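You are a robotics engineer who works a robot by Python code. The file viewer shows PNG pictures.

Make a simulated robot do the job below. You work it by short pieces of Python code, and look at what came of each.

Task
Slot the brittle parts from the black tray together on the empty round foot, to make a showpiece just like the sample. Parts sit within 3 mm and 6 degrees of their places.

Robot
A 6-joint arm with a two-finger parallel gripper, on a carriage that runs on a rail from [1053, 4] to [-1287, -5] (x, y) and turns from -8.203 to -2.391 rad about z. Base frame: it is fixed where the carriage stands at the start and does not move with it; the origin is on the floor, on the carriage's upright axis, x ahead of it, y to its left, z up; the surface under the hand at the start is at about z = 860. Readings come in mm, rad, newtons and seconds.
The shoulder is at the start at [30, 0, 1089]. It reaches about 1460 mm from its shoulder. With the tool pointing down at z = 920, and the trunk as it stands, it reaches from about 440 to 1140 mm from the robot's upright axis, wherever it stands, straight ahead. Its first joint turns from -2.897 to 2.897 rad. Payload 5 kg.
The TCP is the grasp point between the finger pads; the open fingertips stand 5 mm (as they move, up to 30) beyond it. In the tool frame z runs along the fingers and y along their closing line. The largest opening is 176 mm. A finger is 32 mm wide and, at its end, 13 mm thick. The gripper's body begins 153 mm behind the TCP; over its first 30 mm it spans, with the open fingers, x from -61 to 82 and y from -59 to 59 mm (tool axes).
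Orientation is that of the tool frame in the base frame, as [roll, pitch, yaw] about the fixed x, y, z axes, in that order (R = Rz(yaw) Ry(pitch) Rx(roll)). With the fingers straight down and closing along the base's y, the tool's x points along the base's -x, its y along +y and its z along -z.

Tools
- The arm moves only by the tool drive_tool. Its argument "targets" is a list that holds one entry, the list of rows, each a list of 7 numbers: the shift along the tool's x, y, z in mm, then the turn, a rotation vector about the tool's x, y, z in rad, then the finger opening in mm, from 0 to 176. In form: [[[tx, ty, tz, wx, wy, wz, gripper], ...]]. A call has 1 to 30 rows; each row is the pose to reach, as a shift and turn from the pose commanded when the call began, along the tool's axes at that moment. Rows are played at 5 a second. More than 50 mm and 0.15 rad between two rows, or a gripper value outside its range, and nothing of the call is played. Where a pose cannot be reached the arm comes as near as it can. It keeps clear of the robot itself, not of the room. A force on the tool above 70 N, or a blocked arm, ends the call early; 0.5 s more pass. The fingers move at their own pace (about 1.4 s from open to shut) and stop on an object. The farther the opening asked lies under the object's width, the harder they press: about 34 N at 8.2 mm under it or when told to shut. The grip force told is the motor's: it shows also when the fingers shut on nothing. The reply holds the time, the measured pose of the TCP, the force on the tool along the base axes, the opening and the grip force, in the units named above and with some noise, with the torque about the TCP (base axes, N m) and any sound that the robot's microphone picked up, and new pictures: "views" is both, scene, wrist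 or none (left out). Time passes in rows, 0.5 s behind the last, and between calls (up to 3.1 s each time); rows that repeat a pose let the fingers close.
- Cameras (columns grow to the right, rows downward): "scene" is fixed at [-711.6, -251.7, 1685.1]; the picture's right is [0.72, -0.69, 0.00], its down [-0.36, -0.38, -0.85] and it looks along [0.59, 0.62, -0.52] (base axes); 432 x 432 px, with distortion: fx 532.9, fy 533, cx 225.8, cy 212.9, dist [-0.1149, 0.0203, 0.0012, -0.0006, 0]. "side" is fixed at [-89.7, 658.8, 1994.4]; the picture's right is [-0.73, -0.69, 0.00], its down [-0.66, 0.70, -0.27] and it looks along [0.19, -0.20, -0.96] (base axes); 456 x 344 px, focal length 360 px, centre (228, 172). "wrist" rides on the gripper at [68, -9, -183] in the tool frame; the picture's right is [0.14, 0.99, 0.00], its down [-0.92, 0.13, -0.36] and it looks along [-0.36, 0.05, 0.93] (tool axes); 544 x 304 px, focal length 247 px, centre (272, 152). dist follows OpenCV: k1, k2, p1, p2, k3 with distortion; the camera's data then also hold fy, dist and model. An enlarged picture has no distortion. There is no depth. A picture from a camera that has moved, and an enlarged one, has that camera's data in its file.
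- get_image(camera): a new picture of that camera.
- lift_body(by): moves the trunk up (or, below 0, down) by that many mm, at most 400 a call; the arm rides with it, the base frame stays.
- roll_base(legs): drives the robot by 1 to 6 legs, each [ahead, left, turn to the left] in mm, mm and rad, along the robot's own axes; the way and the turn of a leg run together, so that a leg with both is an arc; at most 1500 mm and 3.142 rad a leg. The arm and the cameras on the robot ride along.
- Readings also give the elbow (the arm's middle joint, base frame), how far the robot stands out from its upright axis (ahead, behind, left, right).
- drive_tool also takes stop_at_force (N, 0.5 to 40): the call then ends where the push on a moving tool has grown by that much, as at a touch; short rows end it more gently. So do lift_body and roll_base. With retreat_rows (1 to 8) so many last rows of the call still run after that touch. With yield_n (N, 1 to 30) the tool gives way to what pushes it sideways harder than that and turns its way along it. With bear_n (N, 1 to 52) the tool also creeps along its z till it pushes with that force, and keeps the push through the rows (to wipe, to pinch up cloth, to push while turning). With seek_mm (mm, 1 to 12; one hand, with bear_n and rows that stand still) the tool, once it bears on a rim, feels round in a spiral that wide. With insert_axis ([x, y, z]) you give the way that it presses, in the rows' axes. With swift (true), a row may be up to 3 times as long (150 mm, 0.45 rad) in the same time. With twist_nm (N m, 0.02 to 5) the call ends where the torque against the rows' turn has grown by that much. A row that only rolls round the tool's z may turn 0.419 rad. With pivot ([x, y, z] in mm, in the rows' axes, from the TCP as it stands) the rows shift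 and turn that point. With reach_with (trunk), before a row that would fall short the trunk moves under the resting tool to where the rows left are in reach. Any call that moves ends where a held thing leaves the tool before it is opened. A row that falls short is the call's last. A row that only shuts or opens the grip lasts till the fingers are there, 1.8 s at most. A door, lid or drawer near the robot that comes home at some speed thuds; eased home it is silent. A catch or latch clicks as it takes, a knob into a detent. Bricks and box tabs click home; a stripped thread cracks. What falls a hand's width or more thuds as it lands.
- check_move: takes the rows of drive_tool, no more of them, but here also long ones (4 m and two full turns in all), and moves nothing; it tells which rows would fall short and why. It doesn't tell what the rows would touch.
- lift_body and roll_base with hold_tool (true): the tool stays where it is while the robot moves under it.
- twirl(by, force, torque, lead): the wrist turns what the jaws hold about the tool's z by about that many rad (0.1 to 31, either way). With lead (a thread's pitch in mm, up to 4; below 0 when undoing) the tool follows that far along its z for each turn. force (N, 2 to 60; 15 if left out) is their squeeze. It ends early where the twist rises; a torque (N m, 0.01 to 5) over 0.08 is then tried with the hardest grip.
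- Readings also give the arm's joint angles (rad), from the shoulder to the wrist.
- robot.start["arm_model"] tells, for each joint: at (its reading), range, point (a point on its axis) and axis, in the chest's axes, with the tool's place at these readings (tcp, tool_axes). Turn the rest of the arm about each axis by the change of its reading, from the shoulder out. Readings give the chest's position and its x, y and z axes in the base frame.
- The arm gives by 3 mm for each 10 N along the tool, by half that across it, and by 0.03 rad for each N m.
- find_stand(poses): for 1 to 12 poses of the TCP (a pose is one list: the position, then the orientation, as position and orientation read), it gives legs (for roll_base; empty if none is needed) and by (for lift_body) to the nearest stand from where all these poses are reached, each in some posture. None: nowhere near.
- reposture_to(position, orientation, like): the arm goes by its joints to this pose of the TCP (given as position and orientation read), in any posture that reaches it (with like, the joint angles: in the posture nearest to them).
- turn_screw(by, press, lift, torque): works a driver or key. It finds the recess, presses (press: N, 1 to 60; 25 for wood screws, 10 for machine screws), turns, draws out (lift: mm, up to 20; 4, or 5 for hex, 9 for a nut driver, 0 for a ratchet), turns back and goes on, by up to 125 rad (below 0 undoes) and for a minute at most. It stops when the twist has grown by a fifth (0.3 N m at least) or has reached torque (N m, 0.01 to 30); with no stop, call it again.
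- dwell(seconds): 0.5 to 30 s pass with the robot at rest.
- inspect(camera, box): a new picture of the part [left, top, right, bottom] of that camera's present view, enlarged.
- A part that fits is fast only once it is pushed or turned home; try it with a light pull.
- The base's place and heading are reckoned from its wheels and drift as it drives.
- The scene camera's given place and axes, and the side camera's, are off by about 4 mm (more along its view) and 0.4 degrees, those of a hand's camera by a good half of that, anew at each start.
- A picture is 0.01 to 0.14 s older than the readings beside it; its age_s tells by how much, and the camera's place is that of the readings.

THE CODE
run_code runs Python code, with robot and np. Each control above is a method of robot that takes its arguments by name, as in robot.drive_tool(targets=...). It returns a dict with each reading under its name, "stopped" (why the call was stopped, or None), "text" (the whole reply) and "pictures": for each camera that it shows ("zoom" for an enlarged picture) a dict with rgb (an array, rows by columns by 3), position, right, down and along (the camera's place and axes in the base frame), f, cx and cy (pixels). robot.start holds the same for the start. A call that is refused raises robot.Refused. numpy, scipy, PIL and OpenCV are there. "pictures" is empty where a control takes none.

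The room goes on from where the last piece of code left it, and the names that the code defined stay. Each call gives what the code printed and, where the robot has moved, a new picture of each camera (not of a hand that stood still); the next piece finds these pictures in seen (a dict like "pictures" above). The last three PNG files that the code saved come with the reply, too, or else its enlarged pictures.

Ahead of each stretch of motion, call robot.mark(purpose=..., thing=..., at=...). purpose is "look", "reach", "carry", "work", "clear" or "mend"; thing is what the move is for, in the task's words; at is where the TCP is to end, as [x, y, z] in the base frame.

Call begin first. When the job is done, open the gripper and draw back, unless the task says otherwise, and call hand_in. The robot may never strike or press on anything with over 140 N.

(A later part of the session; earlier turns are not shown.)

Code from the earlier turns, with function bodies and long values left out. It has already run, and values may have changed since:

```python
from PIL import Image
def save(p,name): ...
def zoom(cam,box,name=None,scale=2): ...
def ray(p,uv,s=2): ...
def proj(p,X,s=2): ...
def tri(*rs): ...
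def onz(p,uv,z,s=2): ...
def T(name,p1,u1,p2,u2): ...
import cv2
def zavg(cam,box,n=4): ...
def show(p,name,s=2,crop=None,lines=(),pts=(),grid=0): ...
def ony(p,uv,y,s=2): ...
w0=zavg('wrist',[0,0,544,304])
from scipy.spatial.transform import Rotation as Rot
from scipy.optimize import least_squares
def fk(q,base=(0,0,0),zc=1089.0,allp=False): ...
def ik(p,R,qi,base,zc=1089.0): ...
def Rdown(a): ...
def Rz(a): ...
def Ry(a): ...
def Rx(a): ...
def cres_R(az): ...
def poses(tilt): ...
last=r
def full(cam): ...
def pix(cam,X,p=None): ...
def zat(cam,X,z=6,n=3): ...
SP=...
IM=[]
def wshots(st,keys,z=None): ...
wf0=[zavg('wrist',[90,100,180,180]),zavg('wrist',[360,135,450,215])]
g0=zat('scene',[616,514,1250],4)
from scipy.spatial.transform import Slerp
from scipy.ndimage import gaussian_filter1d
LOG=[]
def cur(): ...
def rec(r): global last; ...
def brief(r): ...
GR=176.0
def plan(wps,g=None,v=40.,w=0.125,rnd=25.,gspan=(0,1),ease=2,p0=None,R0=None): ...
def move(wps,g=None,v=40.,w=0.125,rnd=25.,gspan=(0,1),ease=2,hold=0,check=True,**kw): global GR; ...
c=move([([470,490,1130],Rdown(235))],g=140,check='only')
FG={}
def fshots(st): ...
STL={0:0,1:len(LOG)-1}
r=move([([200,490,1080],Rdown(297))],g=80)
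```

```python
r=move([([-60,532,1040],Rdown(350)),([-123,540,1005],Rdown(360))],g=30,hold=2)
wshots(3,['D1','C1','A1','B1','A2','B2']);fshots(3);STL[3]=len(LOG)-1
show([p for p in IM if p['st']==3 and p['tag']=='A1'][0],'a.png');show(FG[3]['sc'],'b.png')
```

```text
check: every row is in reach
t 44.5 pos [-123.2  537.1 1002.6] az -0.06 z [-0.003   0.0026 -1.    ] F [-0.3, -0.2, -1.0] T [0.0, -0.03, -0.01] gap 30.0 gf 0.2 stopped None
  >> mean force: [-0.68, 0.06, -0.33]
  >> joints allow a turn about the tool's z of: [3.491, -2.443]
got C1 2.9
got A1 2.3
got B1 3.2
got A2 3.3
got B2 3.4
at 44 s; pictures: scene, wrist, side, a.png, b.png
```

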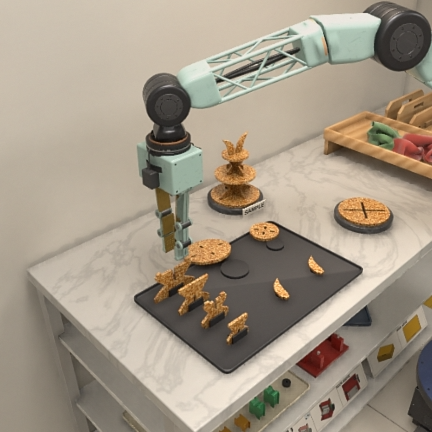

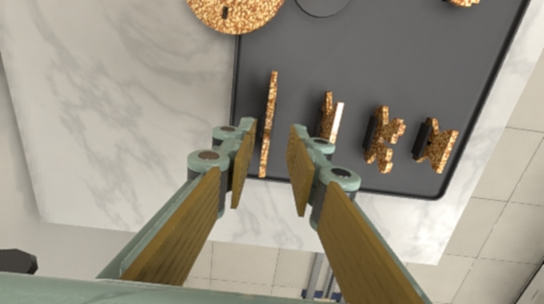

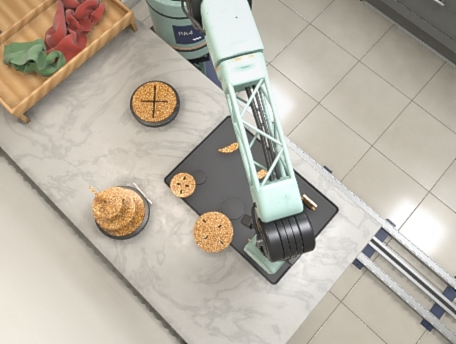

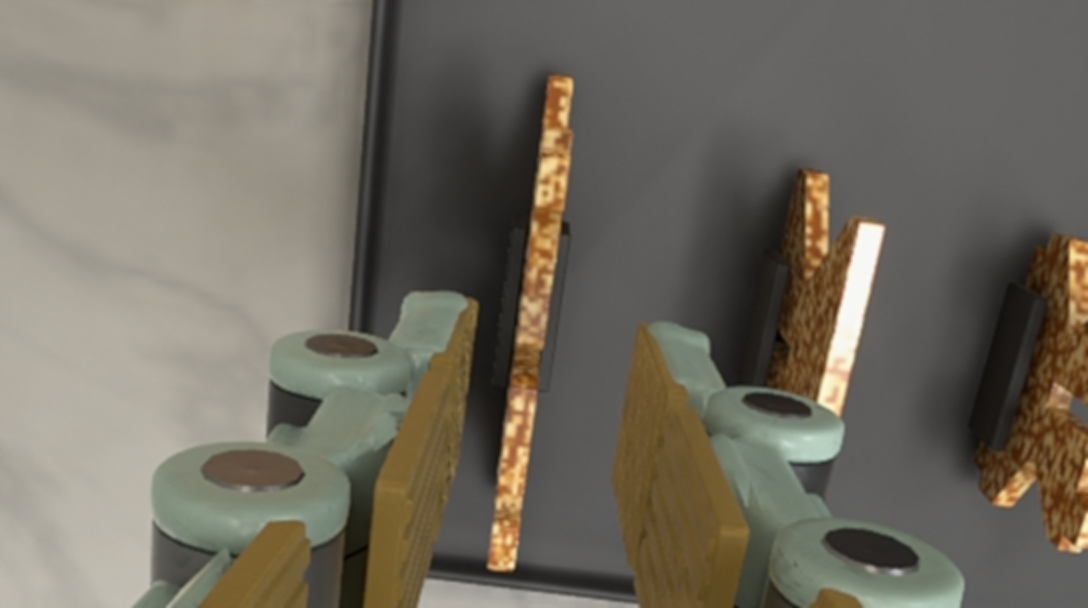

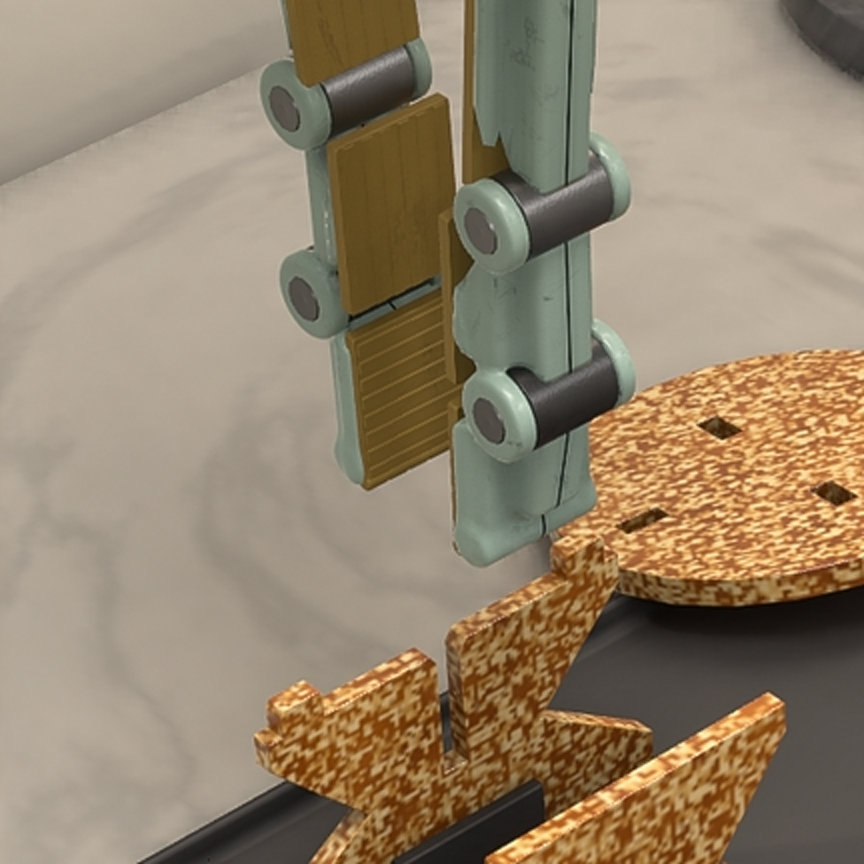

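```python
def Tm(p,R):
    M=np.eye(4);M[:3,:3]=R;M[:3,3]=p;return M
def orth(R):
    u,s,vt=np.linalg.svd(R);return u@vt
def logT(l): return Tm(l['r']['position'],Rot.from_euler('xyz',l['r']['orientation']).as_matrix())
Ms=[np.linalg.inv(logT(l))@Tm(l['cp'],orth(l['cR'])) for l in LOG]
for M in Ms: print(M[:3,3],Rot.from_matrix(M[:3,:3]).as_rotvec())
def gray(p):
    if 'g' not in p:
        a=p['rgb'].astype(np.float32);p['g']=np.log(a[...,1]*0.6+a[...,2]*0.2+a[...,0]*0.2+15)
    return p['g']
def ortho(p,X,e1,e2,half,res=0.25,img=None):
    n=int(round(half/res));a=np.arange(-n,n+1)*res
    G=np.asarray(X)[None,None,:]+a[None,:,None]*e1+a[:,None,None]*e2
    uv=(proj(p,G,1)-0.5).astype(np.float32)
    img=gray(p) if img is None else img
    H,W=img.shape[:2]
    ok=(uv[...,0]>0)&(uv[...,0]<W-1)&(uv[...,1]>0)&(uv[...,1]<H-1)
    return cv2.remap(img,uv[...,0],uv[...,1],cv2.INTER_CUBIC,borderMode=cv2.BORDER_REPLICATE),ok
def bp(a,res=0.25): return cv2.GaussianBlur(a,(0,0),0.5/res)-cv2.GaussianBlur(a,(0,0),2.0/res)
def peak(c):
    _,m,_,(x,y)=cv2.minMaxLoc(c)
    if not(0<x<c.shape[1]-1 and 0<y<c.shape[0]-1): return 0,x,y
    gx=(c[y,x+1]-c[y,x-1])/2;gy=(c[y+1,x]-c[y-1,x])/2
    Hh=np.array([[c[y,x+1]-2*c[y,x]+c[y,x-1],(c[y+1,x+1]-c[y+1,x-1]-c[y-1,x+1]+c[y-1,x-1])/4],[0,c[y+1,x]-2*c[y,x]+c[y-1,x]]]);Hh[1,0]=Hh[0,1]
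    try: d=-np.linalg.solve(Hh,[gx,gy])
    except Exception: return 0,x,y
    return m,x+d[0],y+d[1]
def match(pr,Xr,er,p,X,e,half=8,srch=12,res=0.25):
    t,ok=ortho(pr,Xr,er[0],er[1],half+3,res)
    if not ok.all(): return 0,None,None
    k=int(3/res);t=bp(t,res)[k:-k,k:-k]
    s,ok=ortho(p,X,e[0],e[1],half+srch,res)
    c=cv2.matchTemplate(bp(s,res),t,cv2.TM_CCOEFF_NORMED)
    m,x,y=peak(c)
    if m<=0 or not(0<=x<c.shape[1] and 0<=y<c.shape[0]) or not ok[int(y):int(y)+t.shape[0],int(x):int(x)+t.shape[1]].all(): return 0,None,None
    d=np.array([x,y])*res-srch
    return m,proj(p,X+d[0]*e[0]+d[1]*e[1],1),d
ex,ey,ez=np.eye(3)
h1,h2,h3,h4=map(np.array,([73.63,592.51,883.61],[-9.93,603.13,880.78],[35.13,624.24,877.31],[28.65,571.6,886.68]))
e1=(h1-h2)/np.linalg.norm(h1-h2);e2=h3-h4;e2-=e1*(e1@e2);e2/=np.linalg.norm(e2)
PATCH=[]
for a in range(0,360,45):
    for rr in (30,58): PATCH.append(('foot',np.array(SP['foot'])+rr*Rz(a)[:,0],(ex,ey),9))
for a in range(0,360,45):
    for rr in (20,46): PATCH.append(('D1',(h1+h2+h3+h4)/4+rr*(np.cos(np.radians(a+22))*e1+np.sin(np.radians(a+22))*e2),(e1,e2),8))
for a in range(0,360,45): PATCH.append(('D2',np.array([204.4,556.7,883.85])+24*Rz(a-13)[:,0],(ex,ey),8))
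for k,o in (('C1',[43.25,340.46,880]),('C2',[173.15,341.68,880.8])):
    for d in ([1,10,0],[7,29,0]): PATCH.append((k,np.array(o)+d,(ex,ey),6.5))
OBS=[]
for j,(k,X,e,hf) in enumerate(PATCH):
    ir=[i for i,p in enumerate(IM) if p['tag']==k and p['cam']=='side'][0]
    ob=[(j,ir,proj(IM[ir],X,1))];s=''
    for i,p in enumerate(IM):
        if p['tag']==k and i!=ir:
            m,uv,d=match(IM[ir],X,e,p,X,e,hf)
            if m>0.6: ob.append((j,i,uv));s+=' %s%d %.2f(%.1f,%.1f)'%(p['cam'][:2],p['st'],m,*d)
    if len(ob)>1: OBS+=ob
    print(k,s)
```

```text
[  66.9366   -9.3686 -182.4249] [-0.3057 -0.2654  1.4136]
[  66.1116   -7.5284 -183.0403] [-0.3041 -0.2633  1.4142]
[  68.5143  -10.1808 -182.9435] [-0.3052 -0.2661  1.4135]
[  68.3434  -10.8413 -182.1784] [-0.3041 -0.2642  1.4142]
foot  sc0 0.99(7.4,-2.8) wr0 0.99(-3.9,0.5) wr1 0.99(-7.2,2.2)
foot  sc0 0.98(7.9,-2.7) wr0 0.98(-4.2,0.3) wr1 0.99(-7.6,2.0)
foot  sc0 0.88(7.3,-2.6) wr0 0.95(-3.6,0.3) wr1 0.87(-6.9,1.9)
foot  sc0 0.99(7.7,-2.5) wr0 0.99(-3.8,0.1) wr1 0.98(-7.1,1.7)
foot  sc0 0.97(6.9,-2.6) wr1 0.98(-6.7,2.0)
foot  sc0 0.98(7.0,-2.4) wr0 0.98(-3.2,0.1) wr1 0.78(-6.6,1.7)
foot  sc0 0.86(6.4,-2.8) wr1 0.94(-6.4,2.1)
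foot  sc0 0.88(6.0,-2.6) wr1 0.94(-6.1,2.0)
foot  sc0 0.98(6.3,-2.8) wr1 0.99(-6.5,2.4)
foot  sc0 0.98(5.9,-2.9) wr1 0.99(-6.1,2.5)
foot  sc0 0.94(6.5,-3.0) wr1 0.95(-6.6,2.5)
foot  sc0 0.98(6.1,-3.2)
foot  sc0 0.99(6.8,-3.0) wr1 0.99(-7.0,2.6)
foot  sc0 0.99(6.8,-3.2) wr1 0.98(-7.1,3.0)
foot  sc0 0.83(7.2,-3.1) wr0 0.95(-3.8,0.9) wr1 0.94(-7.2,2.5)
foot  sc0 0.90(7.6,-3.1) wr0 0.93(-4.2,0.9) wr1 0.94(-7.5,2.7)
D1  sc0 0.99(2.0,-1.4) wr2 0.99(-6.4,1.7)
D1  sc0 0.99(2.2,-1.6) wr1 0.99(-2.9,2.2) wr2 0.99(-6.2,1.4)
D1  sc0 0.93(2.0,-1.3) wr2 0.92(-6.2,1.9)
D1  sc0 0.99(2.1,-1.5) wr1 0.99(-2.8,2.2) wr2 0.99(-6.2,1.7)
D1  sc0 0.92(1.9,-1.3) wr2 0.88(-6.4,2.0)
D1  sc0 0.99(2.0,-1.1) wr2 0.98(-6.5,2.1)
D1  sc0 0.99(1.9,-1.0) wr2 0.99(-6.7,2.2)
D1  sc0 0.98(1.9,-0.8) wr2 0.98(-6.9,2.5)
D1  sc0 0.99(1.9,-1.0) wr2 0.99(-6.7,2.2)
D1  sc0 0.99(1.8,-0.8)
D1  sc0 0.85(1.8,-1.2) wr2 0.92(-6.5,2.1)
D1  sc0 0.99(1.8,-1.0)
D1  sc0 0.91(2.0,-1.4) wr2 0.97(-6.5,1.9)
D1  sc0 0.99(1.9,-1.3)
D1  sc0 0.98(2.0,-1.4) wr2 0.99(-6.4,1.7)
D1  sc0 0.98(2.1,-1.6) wr1 0.99(-3.1,2.5) wr2 0.99(-6.3,1.5)
D2  sc0 0.99(3.9,-1.5) wr1 0.99(-3.7,2.1) wr2 0.99(-6.7,1.0)
D2  sc0 0.89(4.0,-1.6) wr1 0.90(-3.5,2.0) wr2 0.96(-6.5,1.0)
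D2  sc0 0.99(3.7,-1.5) wr1 0.99(-3.5,1.9) wr2 1.00(-6.5,1.0)
D2  sc0 0.84(3.7,-1.8) wr1 0.85(-3.1,2.0) wr2 0.90(-6.2,1.0)
D2  sc0 0.99(3.3,-1.6) wr1 0.99(-3.2,2.2) wr2 0.99(-6.4,1.3)
D2  sc0 0.90(3.2,-1.8) wr1 0.89(-3.2,2.3) wr2 0.96(-6.4,1.3)
D2  sc0 0.99(3.4,-1.7) wr1 0.99(-3.5,2.4) wr2 0.98(-6.6,1.3)
D2  sc0 0.92(3.7,-1.8) wr1 0.86(-3.6,2.3) wr2 0.93(-6.6,1.2)
C1  sc0 0.99(2.4,-1.0) wr2 0.99(-7.5,3.7)
C1  sc0 0.98(2.6,-0.9) wr2 0.99(-7.4,3.5)
C2  sc0 0.99(3.6,-1.6)
C2  sc0 0.99(3.7,-1.4)
at 44 s; pictures: none, as the robot has not moved
```

```python
RM=Rot.from_matrix([M[:3,:3] for M in Ms]).mean().as_matrix()
MN=Tm([68,-9,-183],RM)
tg=[Tm([470,485,1130],Rdown(235)),Tm([200,490,1080],Rdown(297)),Tm([-123,540,1005],Rdown(360))]
REL=[np.linalg.inv(logT(LOG[i]))@tg[i] for i in range(3)]
def camT(l): return Tm(l['cp'],orth(l['cR']))@np.linalg.inv(MN)
def dT(x): return Tm(x[:3],Rot.from_rotvec(x[3:6]).as_matrix())
def diff(A,B): return np.r_[A[:3,3]-B[:3,3],1000*Rot.from_matrix(A[:3,:3]@B[:3,:3].T).as_rotvec()]
np.set_printoptions(precision=2,suppress=True,linewidth=160)
for nm,fn in (('read',logT),('cam',camT)):
    def f(x):
        C=fn(LOG[0])@dT(x);o=[diff(fn(LOG[0]),C)]
        for i in range(3): C=C@REL[i];o.append(diff(fn(LOG[i+1]),C))
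        return np.concatenate(o)
    s=least_squares(f,np.zeros(6));print(nm);print(s.fun.reshape(-1,6))
for l in LOG: print(diff(camT(l),logT(l)),l['r']['chest position'],l['r']['robot x, y, heading'])
print(seen['wrist']['position'],LOG[-1]['cp'],full('wrist')['position'],[p['position'] for p in IM if p['st']==3])
sp=robot.start['pictures']['wrist'];print(sp['position'],w0['position'],robot.start['position'])
print({k:v for k,v in seen['wrist'].items() if k!='rgb'})
```

```text
read
[[ 0.41  0.29 -0.03 -0.4   1.22 -0.04]
 [ 0.82  1.06 -0.14 -1.64 -2.29  1.62]
 [-0.57  0.65  1.43 -0.13 -0.86 -0.82]
 [-0.66 -2.   -1.25  2.47  2.14 -1.83]]
cam
[[ 1.01 -1.   -0.24 -0.42  0.37  0.28]
 [-0.17  2.29  0.13 -2.78 -0.94  1.64]
 [ 0.02 -0.07  1.82  1.03 -0.6  -0.59]
 [-0.86 -1.21 -1.71  2.35  1.48 -1.94]]
[ 1.25 -0.33 -0.5   0.18 -1.03  0.2 ] [774.5, 2.0, 1089.1] [774.8, 6.5, 2.53]
[-0.34  2.22 -0.06 -0.94  1.18 -0.1 ] [774.5, 2.1, 1089.1] [774.9, 6.4, 2.53]
[1.26 0.32 0.02 1.36 0.09 0.12] [774.6, 1.9, 1089.2] [774.9, 6.4, 2.53]
[ 0.49  1.87 -0.88  0.08 -0.83 -0.23] [774.5, 2.0, 1089.2] [774.9, 6.4, 2.53]
[ -54.3  547.4 1184.6] [ -54.3  547.4 1184.6] [ -54.3  547.4 1184.6] [array([ -54.3,  547.4, 1184.6]), array([ -54.3,  547.4, 1184.6]), array([ -54.3,  547.4, 1184.6]), array([ -54.3,  547.4, 1184.6]), array([ -54.3,  547.4, 1184.6])]
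[ 554.3  505.4 1383.7] [ 554.3  505.4 1383.7] [620.2, 513.5, 1200.9]
{'position': array([ -54.3,  547.4, 1184.6]), 'right': array([ 0.14, -0.99, -0.  ]), 'down': array([-0.92, -0.13,  0.36]), 'along': array([-0.36, -0.05, -0.93]), 'f': 247.2, 'cx': 272.0, 'cy': 152.0, 'age_s': 0.043}
at 44 s; pictures: none, as the robot has not moved
```

```python
def blob(p,uv,s=2,rad=None):
    a=cv2.resize(p['rgb'].astype(np.float32),None,fx=s,fy=s,interpolation=cv2.INTER_CUBIC)
    G=a[...,1];u,v=int(uv[0]),int(uv[1])
    if not(0<=u<G.shape[1] and 0<=v<G.shape[0]): return None
    g0=np.median(G[max(v-3,0):v+4,max(u-3,0):u+4])
    win=a[max(v-60,0):v+60,max(u-60,0):u+60];mint=win[(win[...,1]-win[...,0])>8]
    if len(mint)<20: return None
    g1=np.percentile(mint[:,1],60)
    m=((G<(g0+g1)/2)&((a[...,1]-a[...,0])<14)).astype(np.uint8)
    m=cv2.morphologyEx(m,cv2.MORPH_OPEN,np.ones((5,5),np.uint8))
    n,lab,st,ce=cv2.connectedComponentsWithStats(m)
    l=lab[v,u]
    if l==0: return None
    return ce[l]+0.5
wA=[p for p in IM if p['st']==3 and p['tag']=='A1'][0]
for p in wf0: p['st']=0
g0['st']=0;FG[1]['sc']['st']=1;FG[3]['sc']['st']=3
# (pic, station, sx, sy, kind, uv)  kind 0 distal cap,1 proximal cap,2 pad tip corner
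FO=[(wf0[0],0,1,-1,0,(249,177)),(wf0[1],0,1,1,0,(821,262)),(wf0[0],0,1,-1,2,(730,101)),(wf0[0],0,-1,-1,2,(736,399)),(wf0[1],0,1,1,2,(382,71)),(wf0[1],0,-1,1,2,(298,340)),
(g0,0,1,1,1,(190,250)),(g0,0,1,1,0,(176,385)),(g0,0,1,-1,1,(710,367)),(g0,0,1,-1,0,(679,509)),
(FG[1]['sc'],1,1,1,1,(191,157)),(FG[1]['sc'],1,1,1,0,(178,335)),(FG[1]['sc'],1,1,-1,1,(832,116)),(FG[1]['sc'],1,1,-1,0,(798,292)),
(FG[3]['sc'],3,-1,-1,1,(285,107)),(FG[3]['sc'],3,-1,-1,0,(301,298)),(FG[3]['sc'],3,-1,1,1,(481,231)),(FG[3]['sc'],3,-1,1,0,(489,419)),(FG[3]['sc'],3,-1,-1,2,(368,492)),
(wA,3,1,-1,0,(341,345)),(wA,3,1,-1,1,(252,468)),(wA,3,1,1,0,(777,404)),(wA,3,1,1,1,(871,551)),(wA,3,1,-1,2,(478,300)),(wA,3,1,1,2,(641,323)),(wA,3,-1,1,2,(612,468))]
for i,f in enumerate(FO):
    if f[4]<2 and f[0]['cam']=='scene':
        b=blob(f[0],f[5]);print(f[5],b)
        if b is not None and np.linalg.norm(b-f[5])<2.5: FO[i]=f[:5]+(tuple(b),)
def camM(p): return Tm(p['position'],orth(np.c_[p['right'],p['down'],p['along']]))
def withM(p,M):
    gray(p);q=dict(p);q['position']=M[:3,3];q['right'],q['down'],q['along']=M[:3,0],M[:3,1],M[:3,2];return q
C0={'scene':camM([p for p in IM if p['cam']=='scene'][0]),'side':camM([p for p in IM if p['cam']=='side'][0])}
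def pj(p,M,X):
    d=(np.asarray(X)-M[:3,3])@M[:3,:3]
    return np.stack([p['cx']+p['f']*d[...,0]/d[...,2],p['cy']+p['f']*d[...,1]/d[...,2]],-1)
def bundle():
    sts=sorted(STL);ns=len(sts);NP=len(PATCH)
    def un(x):
        cams={'scene':C0['scene']@dT(x[:6]),'side':C0['side']@dT(x[6:12])};mn=MN@dT(x[12:18])
        TS={s:logT(LOG[STL[s]])@dT(x[18+7*i:24+7*i]) for i,s in enumerate(sts)};zt={s:x[24+7*i] for i,s in enumerate(sts)}
        k=18+7*ns;fp=x[k:k+7];P=np.array([q[1] for q in PATCH])+x[k+7:].reshape(-1,3)
        return cams,mn,TS,zt,fp,P
    def f(x,det=False):
        cams,mn,TS,zt,fp,P=un(x);o=[];o2=[]
        cm=lambda p,st:(TS[st]@mn if p['cam']=='wrist' else cams[p['cam']])
        for j,i,uv in OBS: o.append((pj(IM[i],cm(IM[i],IM[i]['st']),P[j])-uv)/0.1)
        for p,st,sx,sy,kd,uv in FO:
            g=LOG[STL[st]]['r']['finger_gap']/2
            X=[[sx*fp[0],sy*(g+fp[1]),zt[st]-fp[2]],[sx*fp[3],sy*(g+fp[4]),zt[st]-fp[5]],[sx*fp[6],sy*g,zt[st]]][kd]
            o2.append((pj(p,cm(p,st),TS[st][:3,:3]@X+TS[st][:3,3])-np.array(uv)/2)/(0.7 if p['cam']=='wrist' or kd==2 else 0.3))
        sg=np.array([3,3,5,.005,.005,.005])
        pr=[x[:6]/sg,x[6:12]/sg,x[12:18]/(0.6*sg)]+[x[18+7*i:24+7*i]/np.array([.5,.5,.5,.001,.001,.001]) for i in range(ns)]+[np.array([(zt[s]-20)/50 for s in sts]),x[25+7*ns:]/50]
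        zf=P[[j for j,q in enumerate(PATCH) if q[0]=='foot'],2];pr.append((zf-zf.mean())/0.1)
        zc=P[[j for j,q in enumerate(PATCH) if q[0][0]=='C'],2];pr.append((zc-zc.mean())/0.1)
        if det: return np.array(o),np.array(o2)
        return np.concatenate(o+o2+pr)
    x0=np.zeros(25+7*ns+3*NP);x0[18+7*ns:25+7*ns]=[20,15,48,20,15,100,16]
    s=least_squares(f,x0,x_scale='jac');o,o2=f(s.x,True)
    print('rms tex px',np.sqrt((o**2).mean())*0.1,'finger (sigmas)',np.sqrt((o2**2).mean()))
    sc=np.array([1,1,1,1e3,1e3,1e3])
    print('scene',s.x[:6]*sc,'\nside',s.x[6:12]*sc,'\nmount',s.x[12:18]*sc)
    for i in range(ns): print('st',sts[i],s.x[18+7*i:24+7*i]*sc,'gap',LOG[STL[sts[i]]]['r']['finger_gap'],'tip',round(s.x[24+7*i],2))
    return un(s.x)
CAM,MNT,TS,ZT,FP,PP=bundle();print(FP)
for k in ('foot','D1','D2','C1','C2'):
    js=[j for j,q in enumerate(PATCH) if q[0]==k];Q=PP[js];print(k,Q.mean(0),np.linalg.svd(Q-Q.mean(0))[2][2]*1000)
```

```text
(190, 250) [188.83 251.92]
(176, 385) [176.25 385.32]
(710, 367) [708.96 367.77]
(679, 509) [679.26 510.46]
(191, 157) [192.15 157.98]
(178, 335) [179.34 335.86]
(832, 116) [832.77 117.31]
(798, 292) [799.64 293.75]
(285, 107) [284.45 109.24]
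(301, 298) [303.99 299.6 ]
(481, 231) [480.29 231.83]
(489, 419) [488.8  421.54]
rms tex px 0.05607078519399811 finger (sigmas) 1.3246848765243453
scene [-0.7   0.63  3.95 -3.2  -5.09  4.6 ] 
side [ 2.31  2.67 -0.74 -2.7   2.36  2.4 ] 
mount [-0.23  0.97 -1.23  3.39  0.84 -1.92]
st 0 [-0.21 -0.07  0.48  0.18 -0.16 -0.74] gap 176.1 tip 1.23
st 1 [ 0.41  0.3  -0.54 -0.8   0.04  0.72] gap 139.9 tip 14.82
st 2 [ 0.88 -0.42  0.45  0.88  0.95 -0.8 ] gap 79.8 tip 20.0
st 3 [-0.38 -0.79 -0.46 -0.35  0.09 -0.53] gap 30.0 tip 26.16
[16.97 18.11 44.17 16.82 19.35 93.92 15.85]
foot [472.95 419.06 888.62] [   -0.34     0.05 -1000.  ]
D1 [ 24.92 598.78 879.88] [ -0.78 178.03 984.03]
D2 [197.67 557.02 880.88] [   -0.64    -0.1  -1000.  ]
C1 [ 39.45 360.82 878.94] [  -0.24   -0.47 1000.  ]
C2 [169.46 361.59 878.99] [   0.02    0.01 1000.  ]
at 44 s; pictures: none, as the robot has not moved
```

```python
def cal(p,Tt=None):
    if p['cam']=='wrist':
        if Tt is None: Tt=TS[p['st']] if p.get('st') in TS else logT(LOG[-1])
        return withM(p,Tt@MNT)
    return withM(p,CAM[p['cam']])
def getim(cam,tag,st=0): return cal([p for p in IM if p['cam']==cam and p['tag']==tag and p['st']==st][0])
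def sample(p,X,img):
    uv=(proj(p,X,1)-0.5).astype(np.float32)
    return cv2.remap(img,uv[...,0],uv[...,1],cv2.INTER_CUBIC,borderMode=cv2.BORDER_REPLICATE)
def chan(p,ch):
    a=p['rgb'].astype(np.float32)
    return {'R':a[...,0],'RB':a[...,0]-a[...,2],'B':a[...,2],'S':100*(a[...,0]-a[...,2])/(a[...,0]+10)}[ch].copy()
def edge(p,A,B,nrm,ch='R',span=2.5,sign=0,res=0.05):
    # offset along nrm of the step edge along segment AB
    t=np.linspace(0,1,60);s=np.arange(-span,span+res/2,res)
    G=A+(B-A)*t[:,None,None]+s[None,:,None]*nrm
    pr=sample(p,G,chan(p,ch)).mean(0);d=gaussian_filter1d(pr,0.15/res,order=1)
    d=np.abs(d) if sign==0 else d*sign
    i=np.argmax(d);lo=hi=i
    while lo>0 and d[lo-1]>0.4*d[i]: lo-=1
    while hi<len(d)-1 and d[hi+1]>0.4*d[i]: hi+=1
    w=d[lo:hi+1]-0.4*d[i]
    return float((s[lo:hi+1]*w).sum()/w.sum()),float(d[i]/res)
def W(M,x): return np.asarray(x,float)@M[:3,:3].T+M[:3,3]
def orthopic(p,M,half,res=0.2,axes=(0,1)):
    a,ok=ortho(p,M[:3,3],M[:3,axes[0]],-M[:3,axes[1]],half,res,p['rgb'].astype(np.float32));return np.clip(a,0,255).astype(np.uint8)
TF=Tm([472.95,419.06,888.62],Rz(-46.7))
pw=getim('wrist','foot',1);ps=getim('side','foot');pc=getim('scene','foot')
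for it in range(3):
    res={}
    for ax,L in ((0,56),(1,42)):
        e=np.eye(3)[ax];n=np.eye(3)[1-ax]
        for s in (1,-1):
            o=[k*3.7+edge(pw,W(TF,s*10*e+k*3.7*n),W(TF,s*L*e+k*3.7*n),TF[:3,:3]@n,sign=k,span=3.5 if it==0 else 1.5)[0] for k in (1,-1)]
            en=s*(L+5)+edge(pw,W(TF,s*(L+5)*e-2*n),W(TF,s*(L+5)*e+2*n),TF[:3,:3]@e,sign=s,span=4)[0]
            res[ax,s]=(np.mean(o),o[0]-o[1],en)
    dy=(res[0,1][0]+res[0,-1][0])/2;dx=(res[1,1][0]+res[1,-1][0])/2
    da=((res[0,1][0]-res[0,-1][0])/66-(res[1,1][0]-res[1,-1][0])/52)/2
    TF=TF@dT([dx,dy,0,0,0,da])
print({k:np.round(v,2) for k,v in res.items()});print(TF[:3,3],np.degrees(np.arctan2(TF[1,0],TF[0,0])))
Image.fromarray(np.hstack([orthopic(p,TF,85,0.35) for p in (pw,ps,pc)])).save('a.png')
n1=np.array([-0.78,178.03,984.03]);n1/=np.linalg.norm(n1);x1=e1-n1*(n1@e1);x1/=np.linalg.norm(x1)
TD1=Tm([24.92,598.78,879.88],np.c_[x1,np.cross(n1,x1),n1]);TD2=Tm([197.67,557.02,880.88],Rz(-58.1))
def fitdisc(M,p,a,b):
    for it in range(3):
        H=[]
        for ax,c in ((0,a),(0,-a),(1,b),(1,-b)):
            e=np.eye(3)[ax];n=np.eye(3)[1-ax]
            o=[k*3.7+edge(p,W(M,(c-4.5)*e+k*3.7*n),W(M,(c+4.5)*e+k*3.7*n),M[:3,:3]@n,sign=k,span=2.5 if it==0 else 1)[0] for k in (1,-1)]
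            l=[k*6.7+edge(p,W(M,(c+k*6.7)*e-2*n),W(M,(c+k*6.7)*e+2*n),M[:3,:3]@e,sign=k,span=2.5 if it==0 else 1.2)[0] for k in (1,-1)]
            H.append(np.r_[((c+np.mean(l))*e+np.mean(o)*n)[:2],l[0]-l[1],o[0]-o[1]])
        H=np.array(H);da=((H[0,1]-H[1,1])*a-(H[2,0]-H[3,0])*b)/(2*a*a+2*b*b)
        M=M@dT([H[:,0].mean(),H[:,1].mean(),0,0,0,da])
    print(H,M[:3,3],np.degrees(np.arctan2(M[1,0],M[0,0])));return M
fitdisc(TD1,getim('wrist','D1',2),42,27);TD1=fitdisc(TD1,getim('side','D1'),42,27)
fitdisc(TD2,getim('side','D2'),22,13.6);TD2=fitdisc(TD2,getim('wrist','D2',2),22,13.6)
Image.fromarray(np.hstack([orthopic(getim('side','D1'),TD1,70),orthopic(getim('scene','D1'),TD1,70)])).save('b.png')
Image.fromarray(np.hstack([orthopic(getim('side','D2'),TD2,45,0.13),orthopic(getim('wrist','D2',2),TD2,45,0.13)])).save('c.png')
```

```text
{(0, 1): array([ 0.02,  6.65, 60.51]), (0, -1): array([ -0.02,   6.66, -60.71]), (1, 1): array([ 0.02,  6.94, 45.57]), (1, -1): array([ -0.02,   6.83, -45.55])}
[470.38 421.06 888.62] -46.8384557435841
[[ 42.04  -0.04  12.91   6.53]
 [-42.01  -0.05  12.88   6.59]
 [ -0.01  26.95  12.8    6.61]
 [ -0.02 -26.85  12.65   6.59]] [ 24.02 599.61 879.73] -7.124563331660851
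[[ 42.05  -0.04  13.15   6.68]
 [-42.06  -0.04  12.93   6.65]
 [  0.01  27.03  13.09   6.8 ]
 [  0.01 -26.95  12.86   6.63]] [ 23.93 599.71 879.71] -7.082574332600571
[[ 21.98  -0.    12.94   6.6 ]
 [-22.02   0.01  13.04   6.57]
 [  0.01  13.49  12.94   6.52]
 [  0.03 -13.5   12.92   6.65]] [196.23 558.28 880.88] -58.131825779972274
[[ 21.95  -0.01  12.93   6.57]
 [-21.99  -0.    12.88   6.44]
 [  0.01  13.48  13.07   6.49]
 [  0.02 -13.47  12.95   6.58]] [196.22 558.25 880.88] -58.07794672529393
at 44 s; pictures: a.png, b.png, c.png
```

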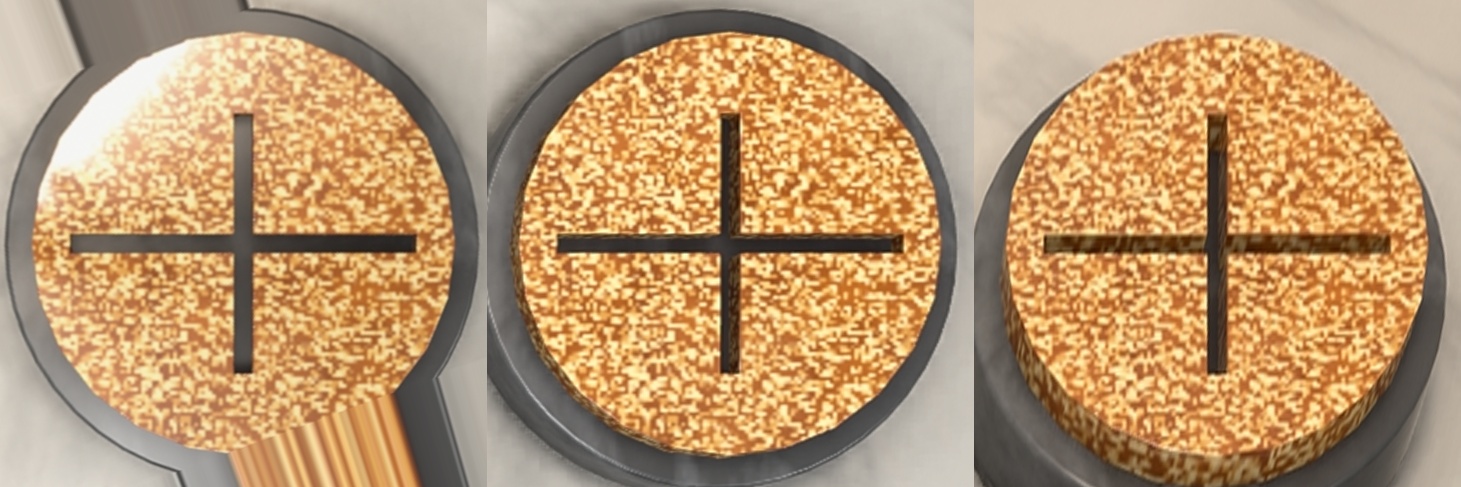

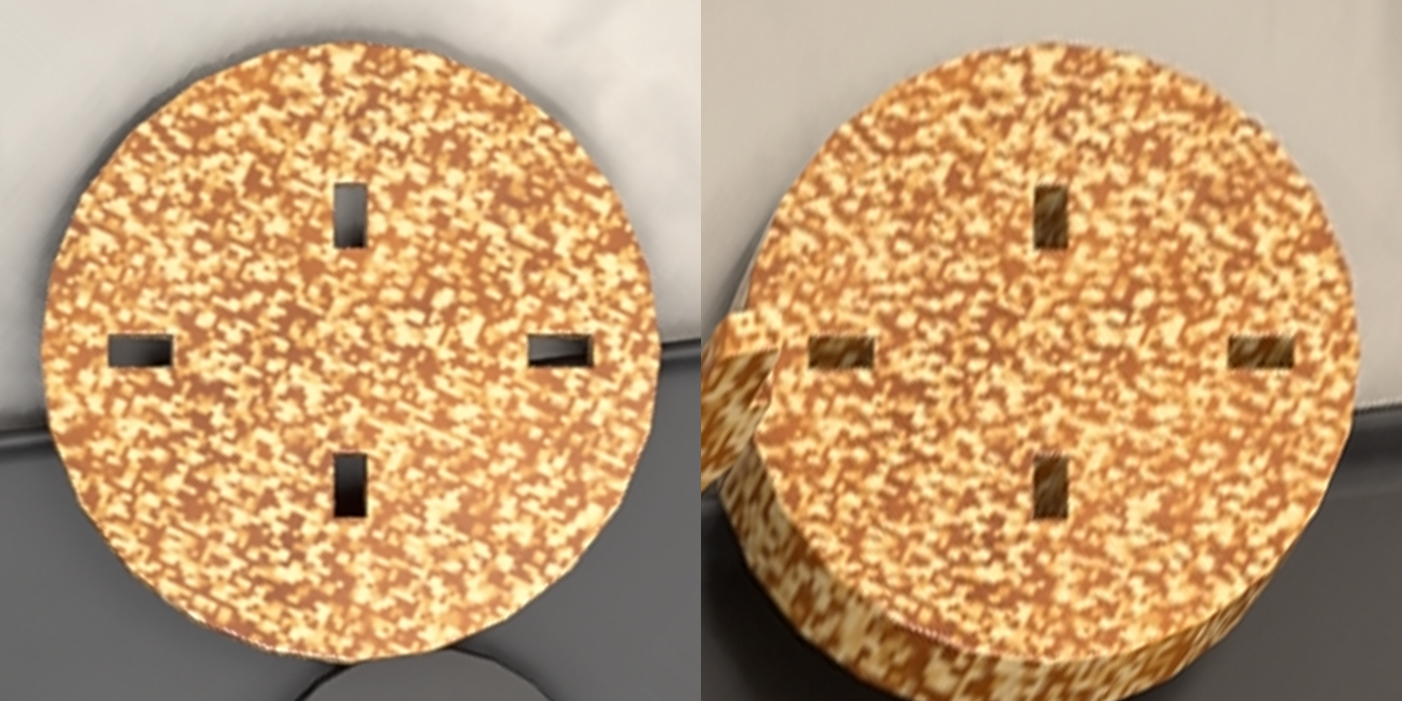

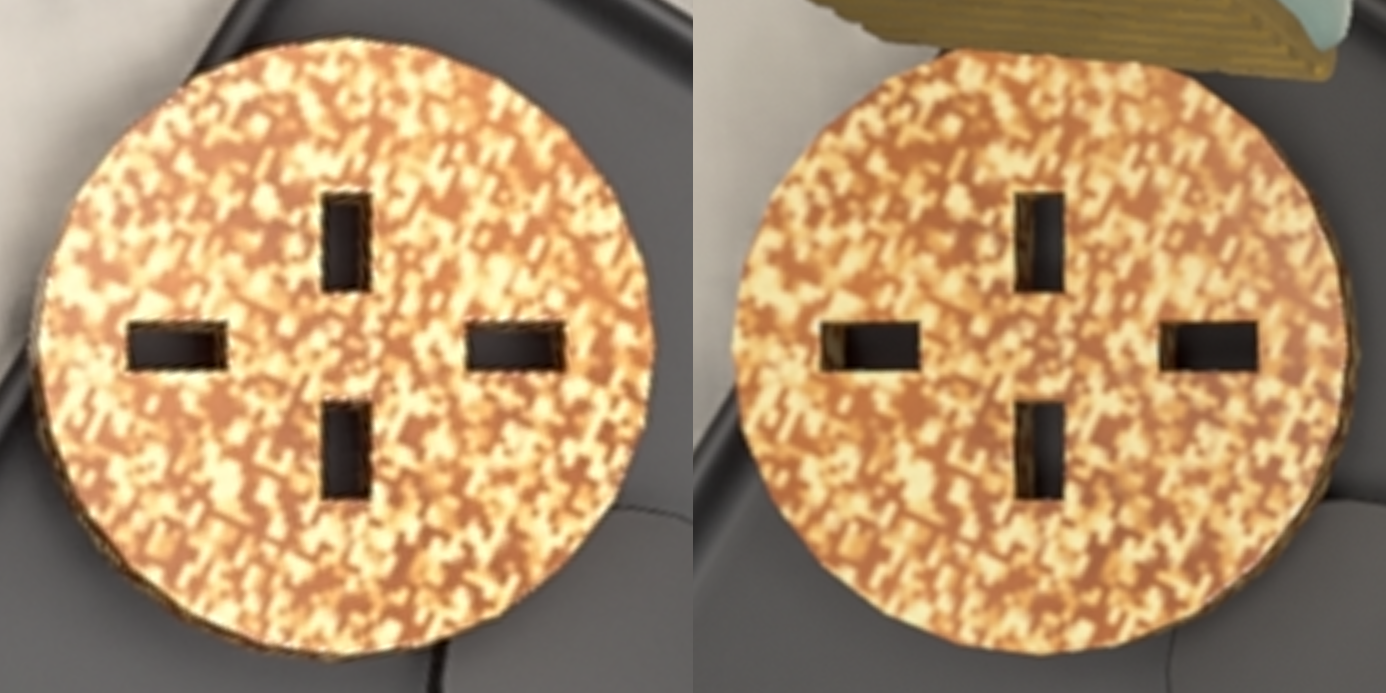

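```python
def sym(h): 
    h=[tuple(x) for x in h];return np.array(h+[(-x,z) for x,z in h[::-1]],float)
OUT={'A1':sym([(59,0),(60,1),(60,11),(27,35),(52,62),(52,70),(48,70),(48,76.3),(46.8,77.5),(37.2,77.5),(36,76.3),(36,70),(5.5,70),(3.5,68),(3.5,34.5)]),
'B1':sym([(3.5,35.5),(3.5,2),(5.5,0),(44,0),(45,1),(45,11),(20.5,35),(42,62),(42,70)]),
'A2':sym([(21,0),(21,-6.3),(22.2,-7.5),(31.8,-7.5),(33,-6.3),(33,0),(38,0),(38,11),(17.2,27),(32.5,46),(32.5,54),(28,54),(28,60.3),(26.8,61.5),(17.2,61.5),(16,60.3),(16,54),(5.5,54),(3.5,52),(3.5,26.5)]),
'B2':sym([(3.5,27.5),(3.5,2),(5.5,0),(29,0),(30,1),(30,11),(14.5,27),(26.4,46),(26.4,54)]),
'C':np.array([(-10,0),(-6,0),(-6,-6.3),(-4.8,-7.5),(4.8,-7.5),(6,-6.3),(6,0),(10,0),(13.55,17.2),(21,36.55),(33.7,56.3),(10.4,46.9),(-5.25,29.9),(-10,12.4)],float)}
TH=6.0
from matplotlib.path import Path as MPath
def inside(poly,X):
    return (np.abs(X[:,1])<TH/2-0.05)&MPath(poly).contains_points(X[:,[0,2]])
def sil_edges(poly,M,p,seg=12):
    c=np.linalg.inv(M)[:3]@np.r_[p['position'],1];n=len(poly);E=[]
    P3=lambda i,y:np.array([poly[i%n][0],y,poly[i%n][1]])
    N=[np.array([poly[(i+1)%n][1]-poly[i][1],0,-(poly[(i+1)%n][0]-poly[i][0])]) for i in range(n)];N=[x/np.linalg.norm(x) for x in N]
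    fr=[(c-P3(i,0))@N[i]>0 for i in range(n)]
    for i in range(n):
        for s in (1,-1):
            if fr[i]!=(s*c[1]>TH/2): E.append((P3(i,s*TH/2),P3(i+1,s*TH/2),N[i]+[0,s,0],(i,s)))
        if fr[i]!=fr[i-1]: E.append((P3(i,-TH/2),P3(i,TH/2),N[i]+N[i-1],(i,0)))
    out=[]
    for A,B,no,idn in E:
        L=np.linalg.norm(B-A)
        if L<4: continue
        u=(B-A)/L;A=A+u;L-=2;k=max(1,int(round(L/seg)))
        for j in range(k):
            a=A+u*L*j/k;b=A+u*L*(j+1)/k;v=c-(a+b)/2;v/=np.linalg.norm(v);nr=np.cross(u,v)
            if np.linalg.norm(nr)<0.3: continue
            nr/=np.linalg.norm(nr);nr*=np.sign(nr@no)
            ts=np.arange(-130,130,1.0)[:,None]
            if any(inside(poly,q+nr*d+v*ts).any() for q in (a,b) for d in (0.4,1.6)): continue
            out.append((a,b,nr,idn))
    return out
def edgeobs(poly,M,pics,span):
    O=[]
    for p in pics:
        H,Wd=p['rgb'].shape[:2];S=chan(p,'S')
        for a,b,nr,idn in sil_edges(poly,M,p):
            A,B,n=W(M,a),W(M,b),M[:3,:3]@nr;uv=proj(p,np.array([A,B]),1)
            if uv.min()<4 or uv[:,0].max()>Wd-4 or uv[:,1].max()>H-4: continue
            d,st=edge(p,A,B,n,'RB',span,-1)
            t=np.linspace(0,1,12)[:,None,None];G=A+(B-A)*t+(d+np.array([-1.,1.5]))[None,:,None]*n;sv=sample(p,G,S)
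            if sv[:,1].max()>22 or sv[:,0].mean()<25: continue
            d2,st=edge(p,A+d*n,B+d*n,n,'R',0.9,-1)
            O.append(((a+b)/2,n,n@((A+B)/2)+d+d2,p['cam'],idn))
    return O
def fitedges(poly,M,pics,spans=(6,3,1.5,1.2),verbose=True):
    for sp in spans:
        O=edgeobs(poly,M,pics,sp)
        f=lambda x:np.r_[[n@W(M@dT(x),a)+x[6]-c for a,n,c,_,_ in O],x[3:6]*3,x[6]*0.5]
        s=least_squares(f,np.zeros(7),loss='soft_l1',f_scale=0.15);M=M@dT(s.x)
    if verbose: print(len(O),'edges, med',np.median(np.abs(s.fun[:len(O)])).round(3),'bias',s.x[6].round(2),M[:3,3],Rot.from_matrix(M[:3,:3]).as_euler('xyz',degrees=True))
    return M,O,s.fun[:len(O)]
def wire(poly,M):
    return [W(M,np.c_[np.r_[poly[:,0],poly[0,0]],np.full(len(poly)+1,s*TH/2),np.r_[poly[:,1],poly[0,1]]]) for s in (1,-1)]
TP={'A1':Tm([-129,541,865],np.eye(3)),'B1':Tm([-129,471,865],np.eye(3)),'A2':Tm([-129,401,872.5],np.eye(3)),'B2':Tm([-129,331,865],np.eye(3))}
ims=[]
for k in TP:
    TP[k],O,rs=fitedges(OUT[k],TP[k],[getim('scene',k),getim('side',k),getim('wrist',k,3)])
    print('  ',[(o[3][:2],o[4],round(-x,2)) for o,x in zip(O,rs) if abs(x)>0.25])
    M=TP[k]@dT([0,-3,35,0,0,0]);im=orthopic(getim('scene',k),M,65,0.17,(0,2)).copy();n=im.shape[0]//2
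    cv2.polylines(im,[np.round((np.c_[OUT[k][:,0],35-OUT[k][:,1]]/0.17+n)*16).astype(np.int32)],True,(0,255,255),1,cv2.LINE_AA,4);ims.append(im[100:-100])
Image.fromarray(np.vstack([np.hstack(ims[:2]),np.hstack(ims[2:])])).save('a.png')
```

```text
Traceback (most recent call last):
  File "code23", line 9, in <module>
    from matplotlib.path import Path as MPath
ModuleNotFoundError: No module named 'matplotlib'
at 44 s; pictures: none, as the robot has not moved
```

```python
def inpoly(poly,Q):
    x,y=Q[:,0][:,None],Q[:,1][:,None];a=poly[None];b=np.roll(poly,-1,0)[None]
    c=((a[...,1]>y)!=(b[...,1]>y))&(x<(b[...,0]-a[...,0])*(y-a[...,1])/(b[...,1]-a[...,1]+1e-12)+a[...,0])
    return c.sum(1)%2==1
def inside(poly,X):
    return (np.abs(X[:,1])<TH/2-0.05)&inpoly(poly,X[:,[0,2]])
def sil_edges(poly,M,p,seg=12):
    c=np.linalg.inv(M)[:3]@np.r_[p['position'],1];n=len(poly);E=[]
    P3=lambda i,y:np.array([poly[i%n][0],y,poly[i%n][1]])
    N=[np.array([poly[(i+1)%n][1]-poly[i][1],0,-(poly[(i+1)%n][0]-poly[i][0])]) for i in range(n)];N=[x/np.linalg.norm(x) for x in N]
    fr=[(c-P3(i,0))@N[i]>0 for i in range(n)]
    for i in range(n):
        for s in (1,-1):
            if fr[i]!=(s*c[1]>TH/2): E.append((P3(i,s*TH/2),P3(i+1,s*TH/2),N[i]+[0,s,0],(i,s)))
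        if fr[i]!=fr[i-1]: E.append((P3(i,-TH/2),P3(i,TH/2),N[i]+N[i-1],(i,0)))
    out=[]
    for A,B,no,idn in E:
        L=np.linalg.norm(B-A)
        if L<4: continue
        u=(B-A)/L;A=A+u;L-=2;k=max(1,int(round(L/seg)))
        for j in range(k):
            a=A+u*L*j/k;b=A+u*L*(j+1)/k;v=c-(a+b)/2;v/=np.linalg.norm(v);nr=np.cross(u,v)
            if np.linalg.norm(nr)<0.3: continue
            nr/=np.linalg.norm(nr);nr*=np.sign(nr@no)
            ts=np.arange(-130,130,1.0)[:,None]
            if any(inside(poly,q+nr*d+v*ts).any() for q in (a,b) for d in (0.4,1.6)): continue
            out.append((a,b,nr,idn))
    return out
def edgeobs(poly,M,pics,span):
    O=[]
    for p in pics:
        H,Wd=p['rgb'].shape[:2];S=chan(p,'S')
        for a,b,nr,idn in sil_edges(poly,M,p):
            A,B,n=W(M,a),W(M,b),M[:3,:3]@nr;uv=proj(p,np.array([A,B]),1)
            if uv.min()<4 or uv[:,0].max()>Wd-4 or uv[:,1].max()>H-4: continue
            d,st=edge(p,A,B,n,'RB',span,-1)
            t=np.linspace(0,1,12)[:,None,None];G=A+(B-A)*t+(d+np.array([-1.,1.5]))[None,:,None]*n;sv=sample(p,G,S)
            if sv[:,1].max()>24 or sv[:,0].mean()<25: continue
            d2,st=edge(p,A+d*n,B+d*n,n,'R',0.9,-1)
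            O.append(((a+b)/2,n,n@((A+B)/2)+d+d2,p['cam'],idn))
    return O
def fitedges(poly,M,pics,spans=(6,3,1.5,1.2),verbose=True):
    for sp in spans:
        O=edgeobs(poly,M,pics,sp)
        f=lambda x:np.r_[[n@W(M@dT(x),a)+x[6]-c for a,n,c,_,_ in O],x[3:6]*3,x[6]*0.5]
        s=least_squares(f,np.zeros(7),loss='soft_l1',f_scale=0.15);M=M@dT(s.x)
    if verbose: print(len(O),'edges, med',np.median(np.abs(s.fun[:len(O)])).round(3),'bias',s.x[6].round(2),M[:3,3],Rot.from_matrix(M[:3,:3]).as_euler('xyz',degrees=True))
    return M,O,s.fun[:len(O)]
def wire(poly,M):
    return [W(M,np.c_[np.r_[poly[:,0],poly[0,0]],np.full(len(poly)+1,s*TH/2),np.r_[poly[:,1],poly[0,1]]]) for s in (1,-1)]
TP={'A1':Tm([-129,541,865],np.eye(3)),'B1':Tm([-129,471,865],np.eye(3)),'A2':Tm([-129,401,872.5],np.eye(3)),'B2':Tm([-129,331,865],np.eye(3))}
def fitplates():
  ims=[]
  for k in ('A1','B1','A2','B2'):
    TP[k],O,rs=fitedges(OUT[k],TP[k],[getim('scene',k),getim('side',k),getim('wrist',k,3)])
    print('  ',[(o[3][:2],o[4],round(float(-x),2)) for o,x in zip(O,rs) if abs(x)>0.25])
    M=TP[k]@dT([0,-3,35,0,0,0]);im=orthopic(getim('scene',k),M,65,0.17,(0,2)).copy();n=im.shape[0]//2
    cv2.polylines(im,[np.round((np.c_[OUT[k][:,0],35-OUT[k][:,1]]/0.17+n)*16).astype(np.int32)],True,(0,255,255),1,cv2.LINE_AA,4);ims.append(im[100:-100])
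  Image.fromarray(np.vstack([np.hstack(ims[:2]),np.hstack(ims[2:])])).save('a.png')
fitplates()
```

```text
60 edges, med 0.272 bias -0.23 [-130.71  541.42  865.51] [ 0.38 -0.18  0.33]
   [('sc', (10, 1), 0.47), ('sc', (13, 1), -0.46), ('sc', (13, 1), -0.46), ('sc', (13, 1), 0.34), ('sc', (15, -1), 0.41), ('sc', (16, 0), 0.25), ('sc', (17, 1), -0.5), ('sc', (19, 0), -0.68), ('sc', (20, 1), -0.38), ('sc', (22, 1), 0.95), ('sc', (23, 1), -0.5), ('sc', (24, 1), -0.52), ('sc', (25, 0), -0.35), ('sc', (26, 1), 0.52), ('sc', (28, 0), 0.58), ('si', (2, 0), 0.32), ('si', (29, 1), 0.44), ('si', (29, 1), 0.41), ('si', (29, 1), -0.85), ('si', (29, 1), -1.01), ('si', (29, 1), -0.87), ('si', (29, 1), 0.33), ('si', (29, 1), 0.4), ('si', (29, 1), -0.82), ('wr', (1, 0), -1.25), ('wr', (22, 1), 0.59), ('wr', (23, -1), 0.41), ('wr', (24, 1), 0.54), ('wr', (24, 0), 1.34), ('wr', (25, 1), 0.37), ('wr', (27, 1), -0.26), ('wr', (29, 1), 0.29)]
38 edges, med 0.484 bias -0.52 [-128.98  472.29  863.17] [-2.24 -0.4  -1.07]
   [('sc', (2, -1), -0.78), ('sc', (2, -1), -0.85), ('sc', (4, -1), -0.9), ('sc', (5, 1), 1.15), ('sc', (5, 1), 0.92), ('sc', (5, 0), 1.03), ('sc', (6, -1), 0.49), ('sc', (6, -1), 0.53), ('sc', (7, -1), 0.79), ('sc', (8, 1), -0.32), ('sc', (8, 1), -0.84), ('sc', (8, 0), 0.56), ('sc', (9, 1), -0.95), ('sc', (11, 1), 0.48), ('sc', (13, 0), 0.55), ('si', (2, 1), 0.46), ('si', (5, 0), -0.68), ('si', (8, -1), -0.66), ('si', (8, -1), -0.32), ('si', (12, 0), 2.28), ('si', (14, 1), -1.48), ('wr', (2, 1), -0.42), ('wr', (5, -1), 1.2), ('wr', (8, -1), -0.6), ('wr', (8, -1), -0.3)]
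59 edges, med 0.199 bias -0.23 [-130.63  401.09  873.39] [-0.02 -0.04  0.56]
   [('sc', (5, -1), 0.36), ('sc', (7, 1), 0.4), ('sc', (7, 0), 0.72), ('sc', (10, 0), -0.4), ('sc', (29, 1), -0.53), ('sc', (31, 1), 0.37), ('si', (2, 1), 0.38), ('si', (5, 1), 0.75), ('si', (6, 0), 0.96), ('si', (32, 0), -0.54), ('si', (33, 1), 0.73), ('si', (36, 1), 0.88), ('si', (39, 1), -1.16), ('si', (39, 1), -1.28), ('si', (39, 1), -1.16), ('wr', (0, 1), 0.66), ('wr', (6, -1), -0.74), ('wr', (6, 0), -0.74), ('wr', (9, -1), -0.86), ('wr', (9, 0), -0.53), ('wr', (18, 0), 0.34), ('wr', (29, 1), -0.68), ('wr', (32, 1), -0.36), ('wr', (32, 0), 0.89), ('wr', (33, 1), -0.36), ('wr', (34, 1), -0.38)]
40 edges, med 0.182 bias -0.25 [-130.07  331.11  865.99] [ 0.12 -0.36  0.43]
   [('sc', (5, 1), 0.26), ('sc', (5, 0), 0.59), ('sc', (8, 0), -0.35), ('sc', (9, 1), -0.31), ('sc', (10, 1), -0.78), ('sc', (11, 1), 0.29), ('sc', (13, 0), 0.39), ('si', (4, 0), 0.78), ('wr', (2, 1), 0.25), ('wr', (4, -1), -0.81), ('wr', (7, -1), -0.6), ('wr', (7, 0), -0.29), ('wr', (10, 1), 0.43), ('wr', (11, -1), 0.64), ('wr', (12, 1), -0.38), ('wr', (12, 0), 1.12), ('wr', (14, 1), -0.6)]
at 44 s; pictures: a.png
```

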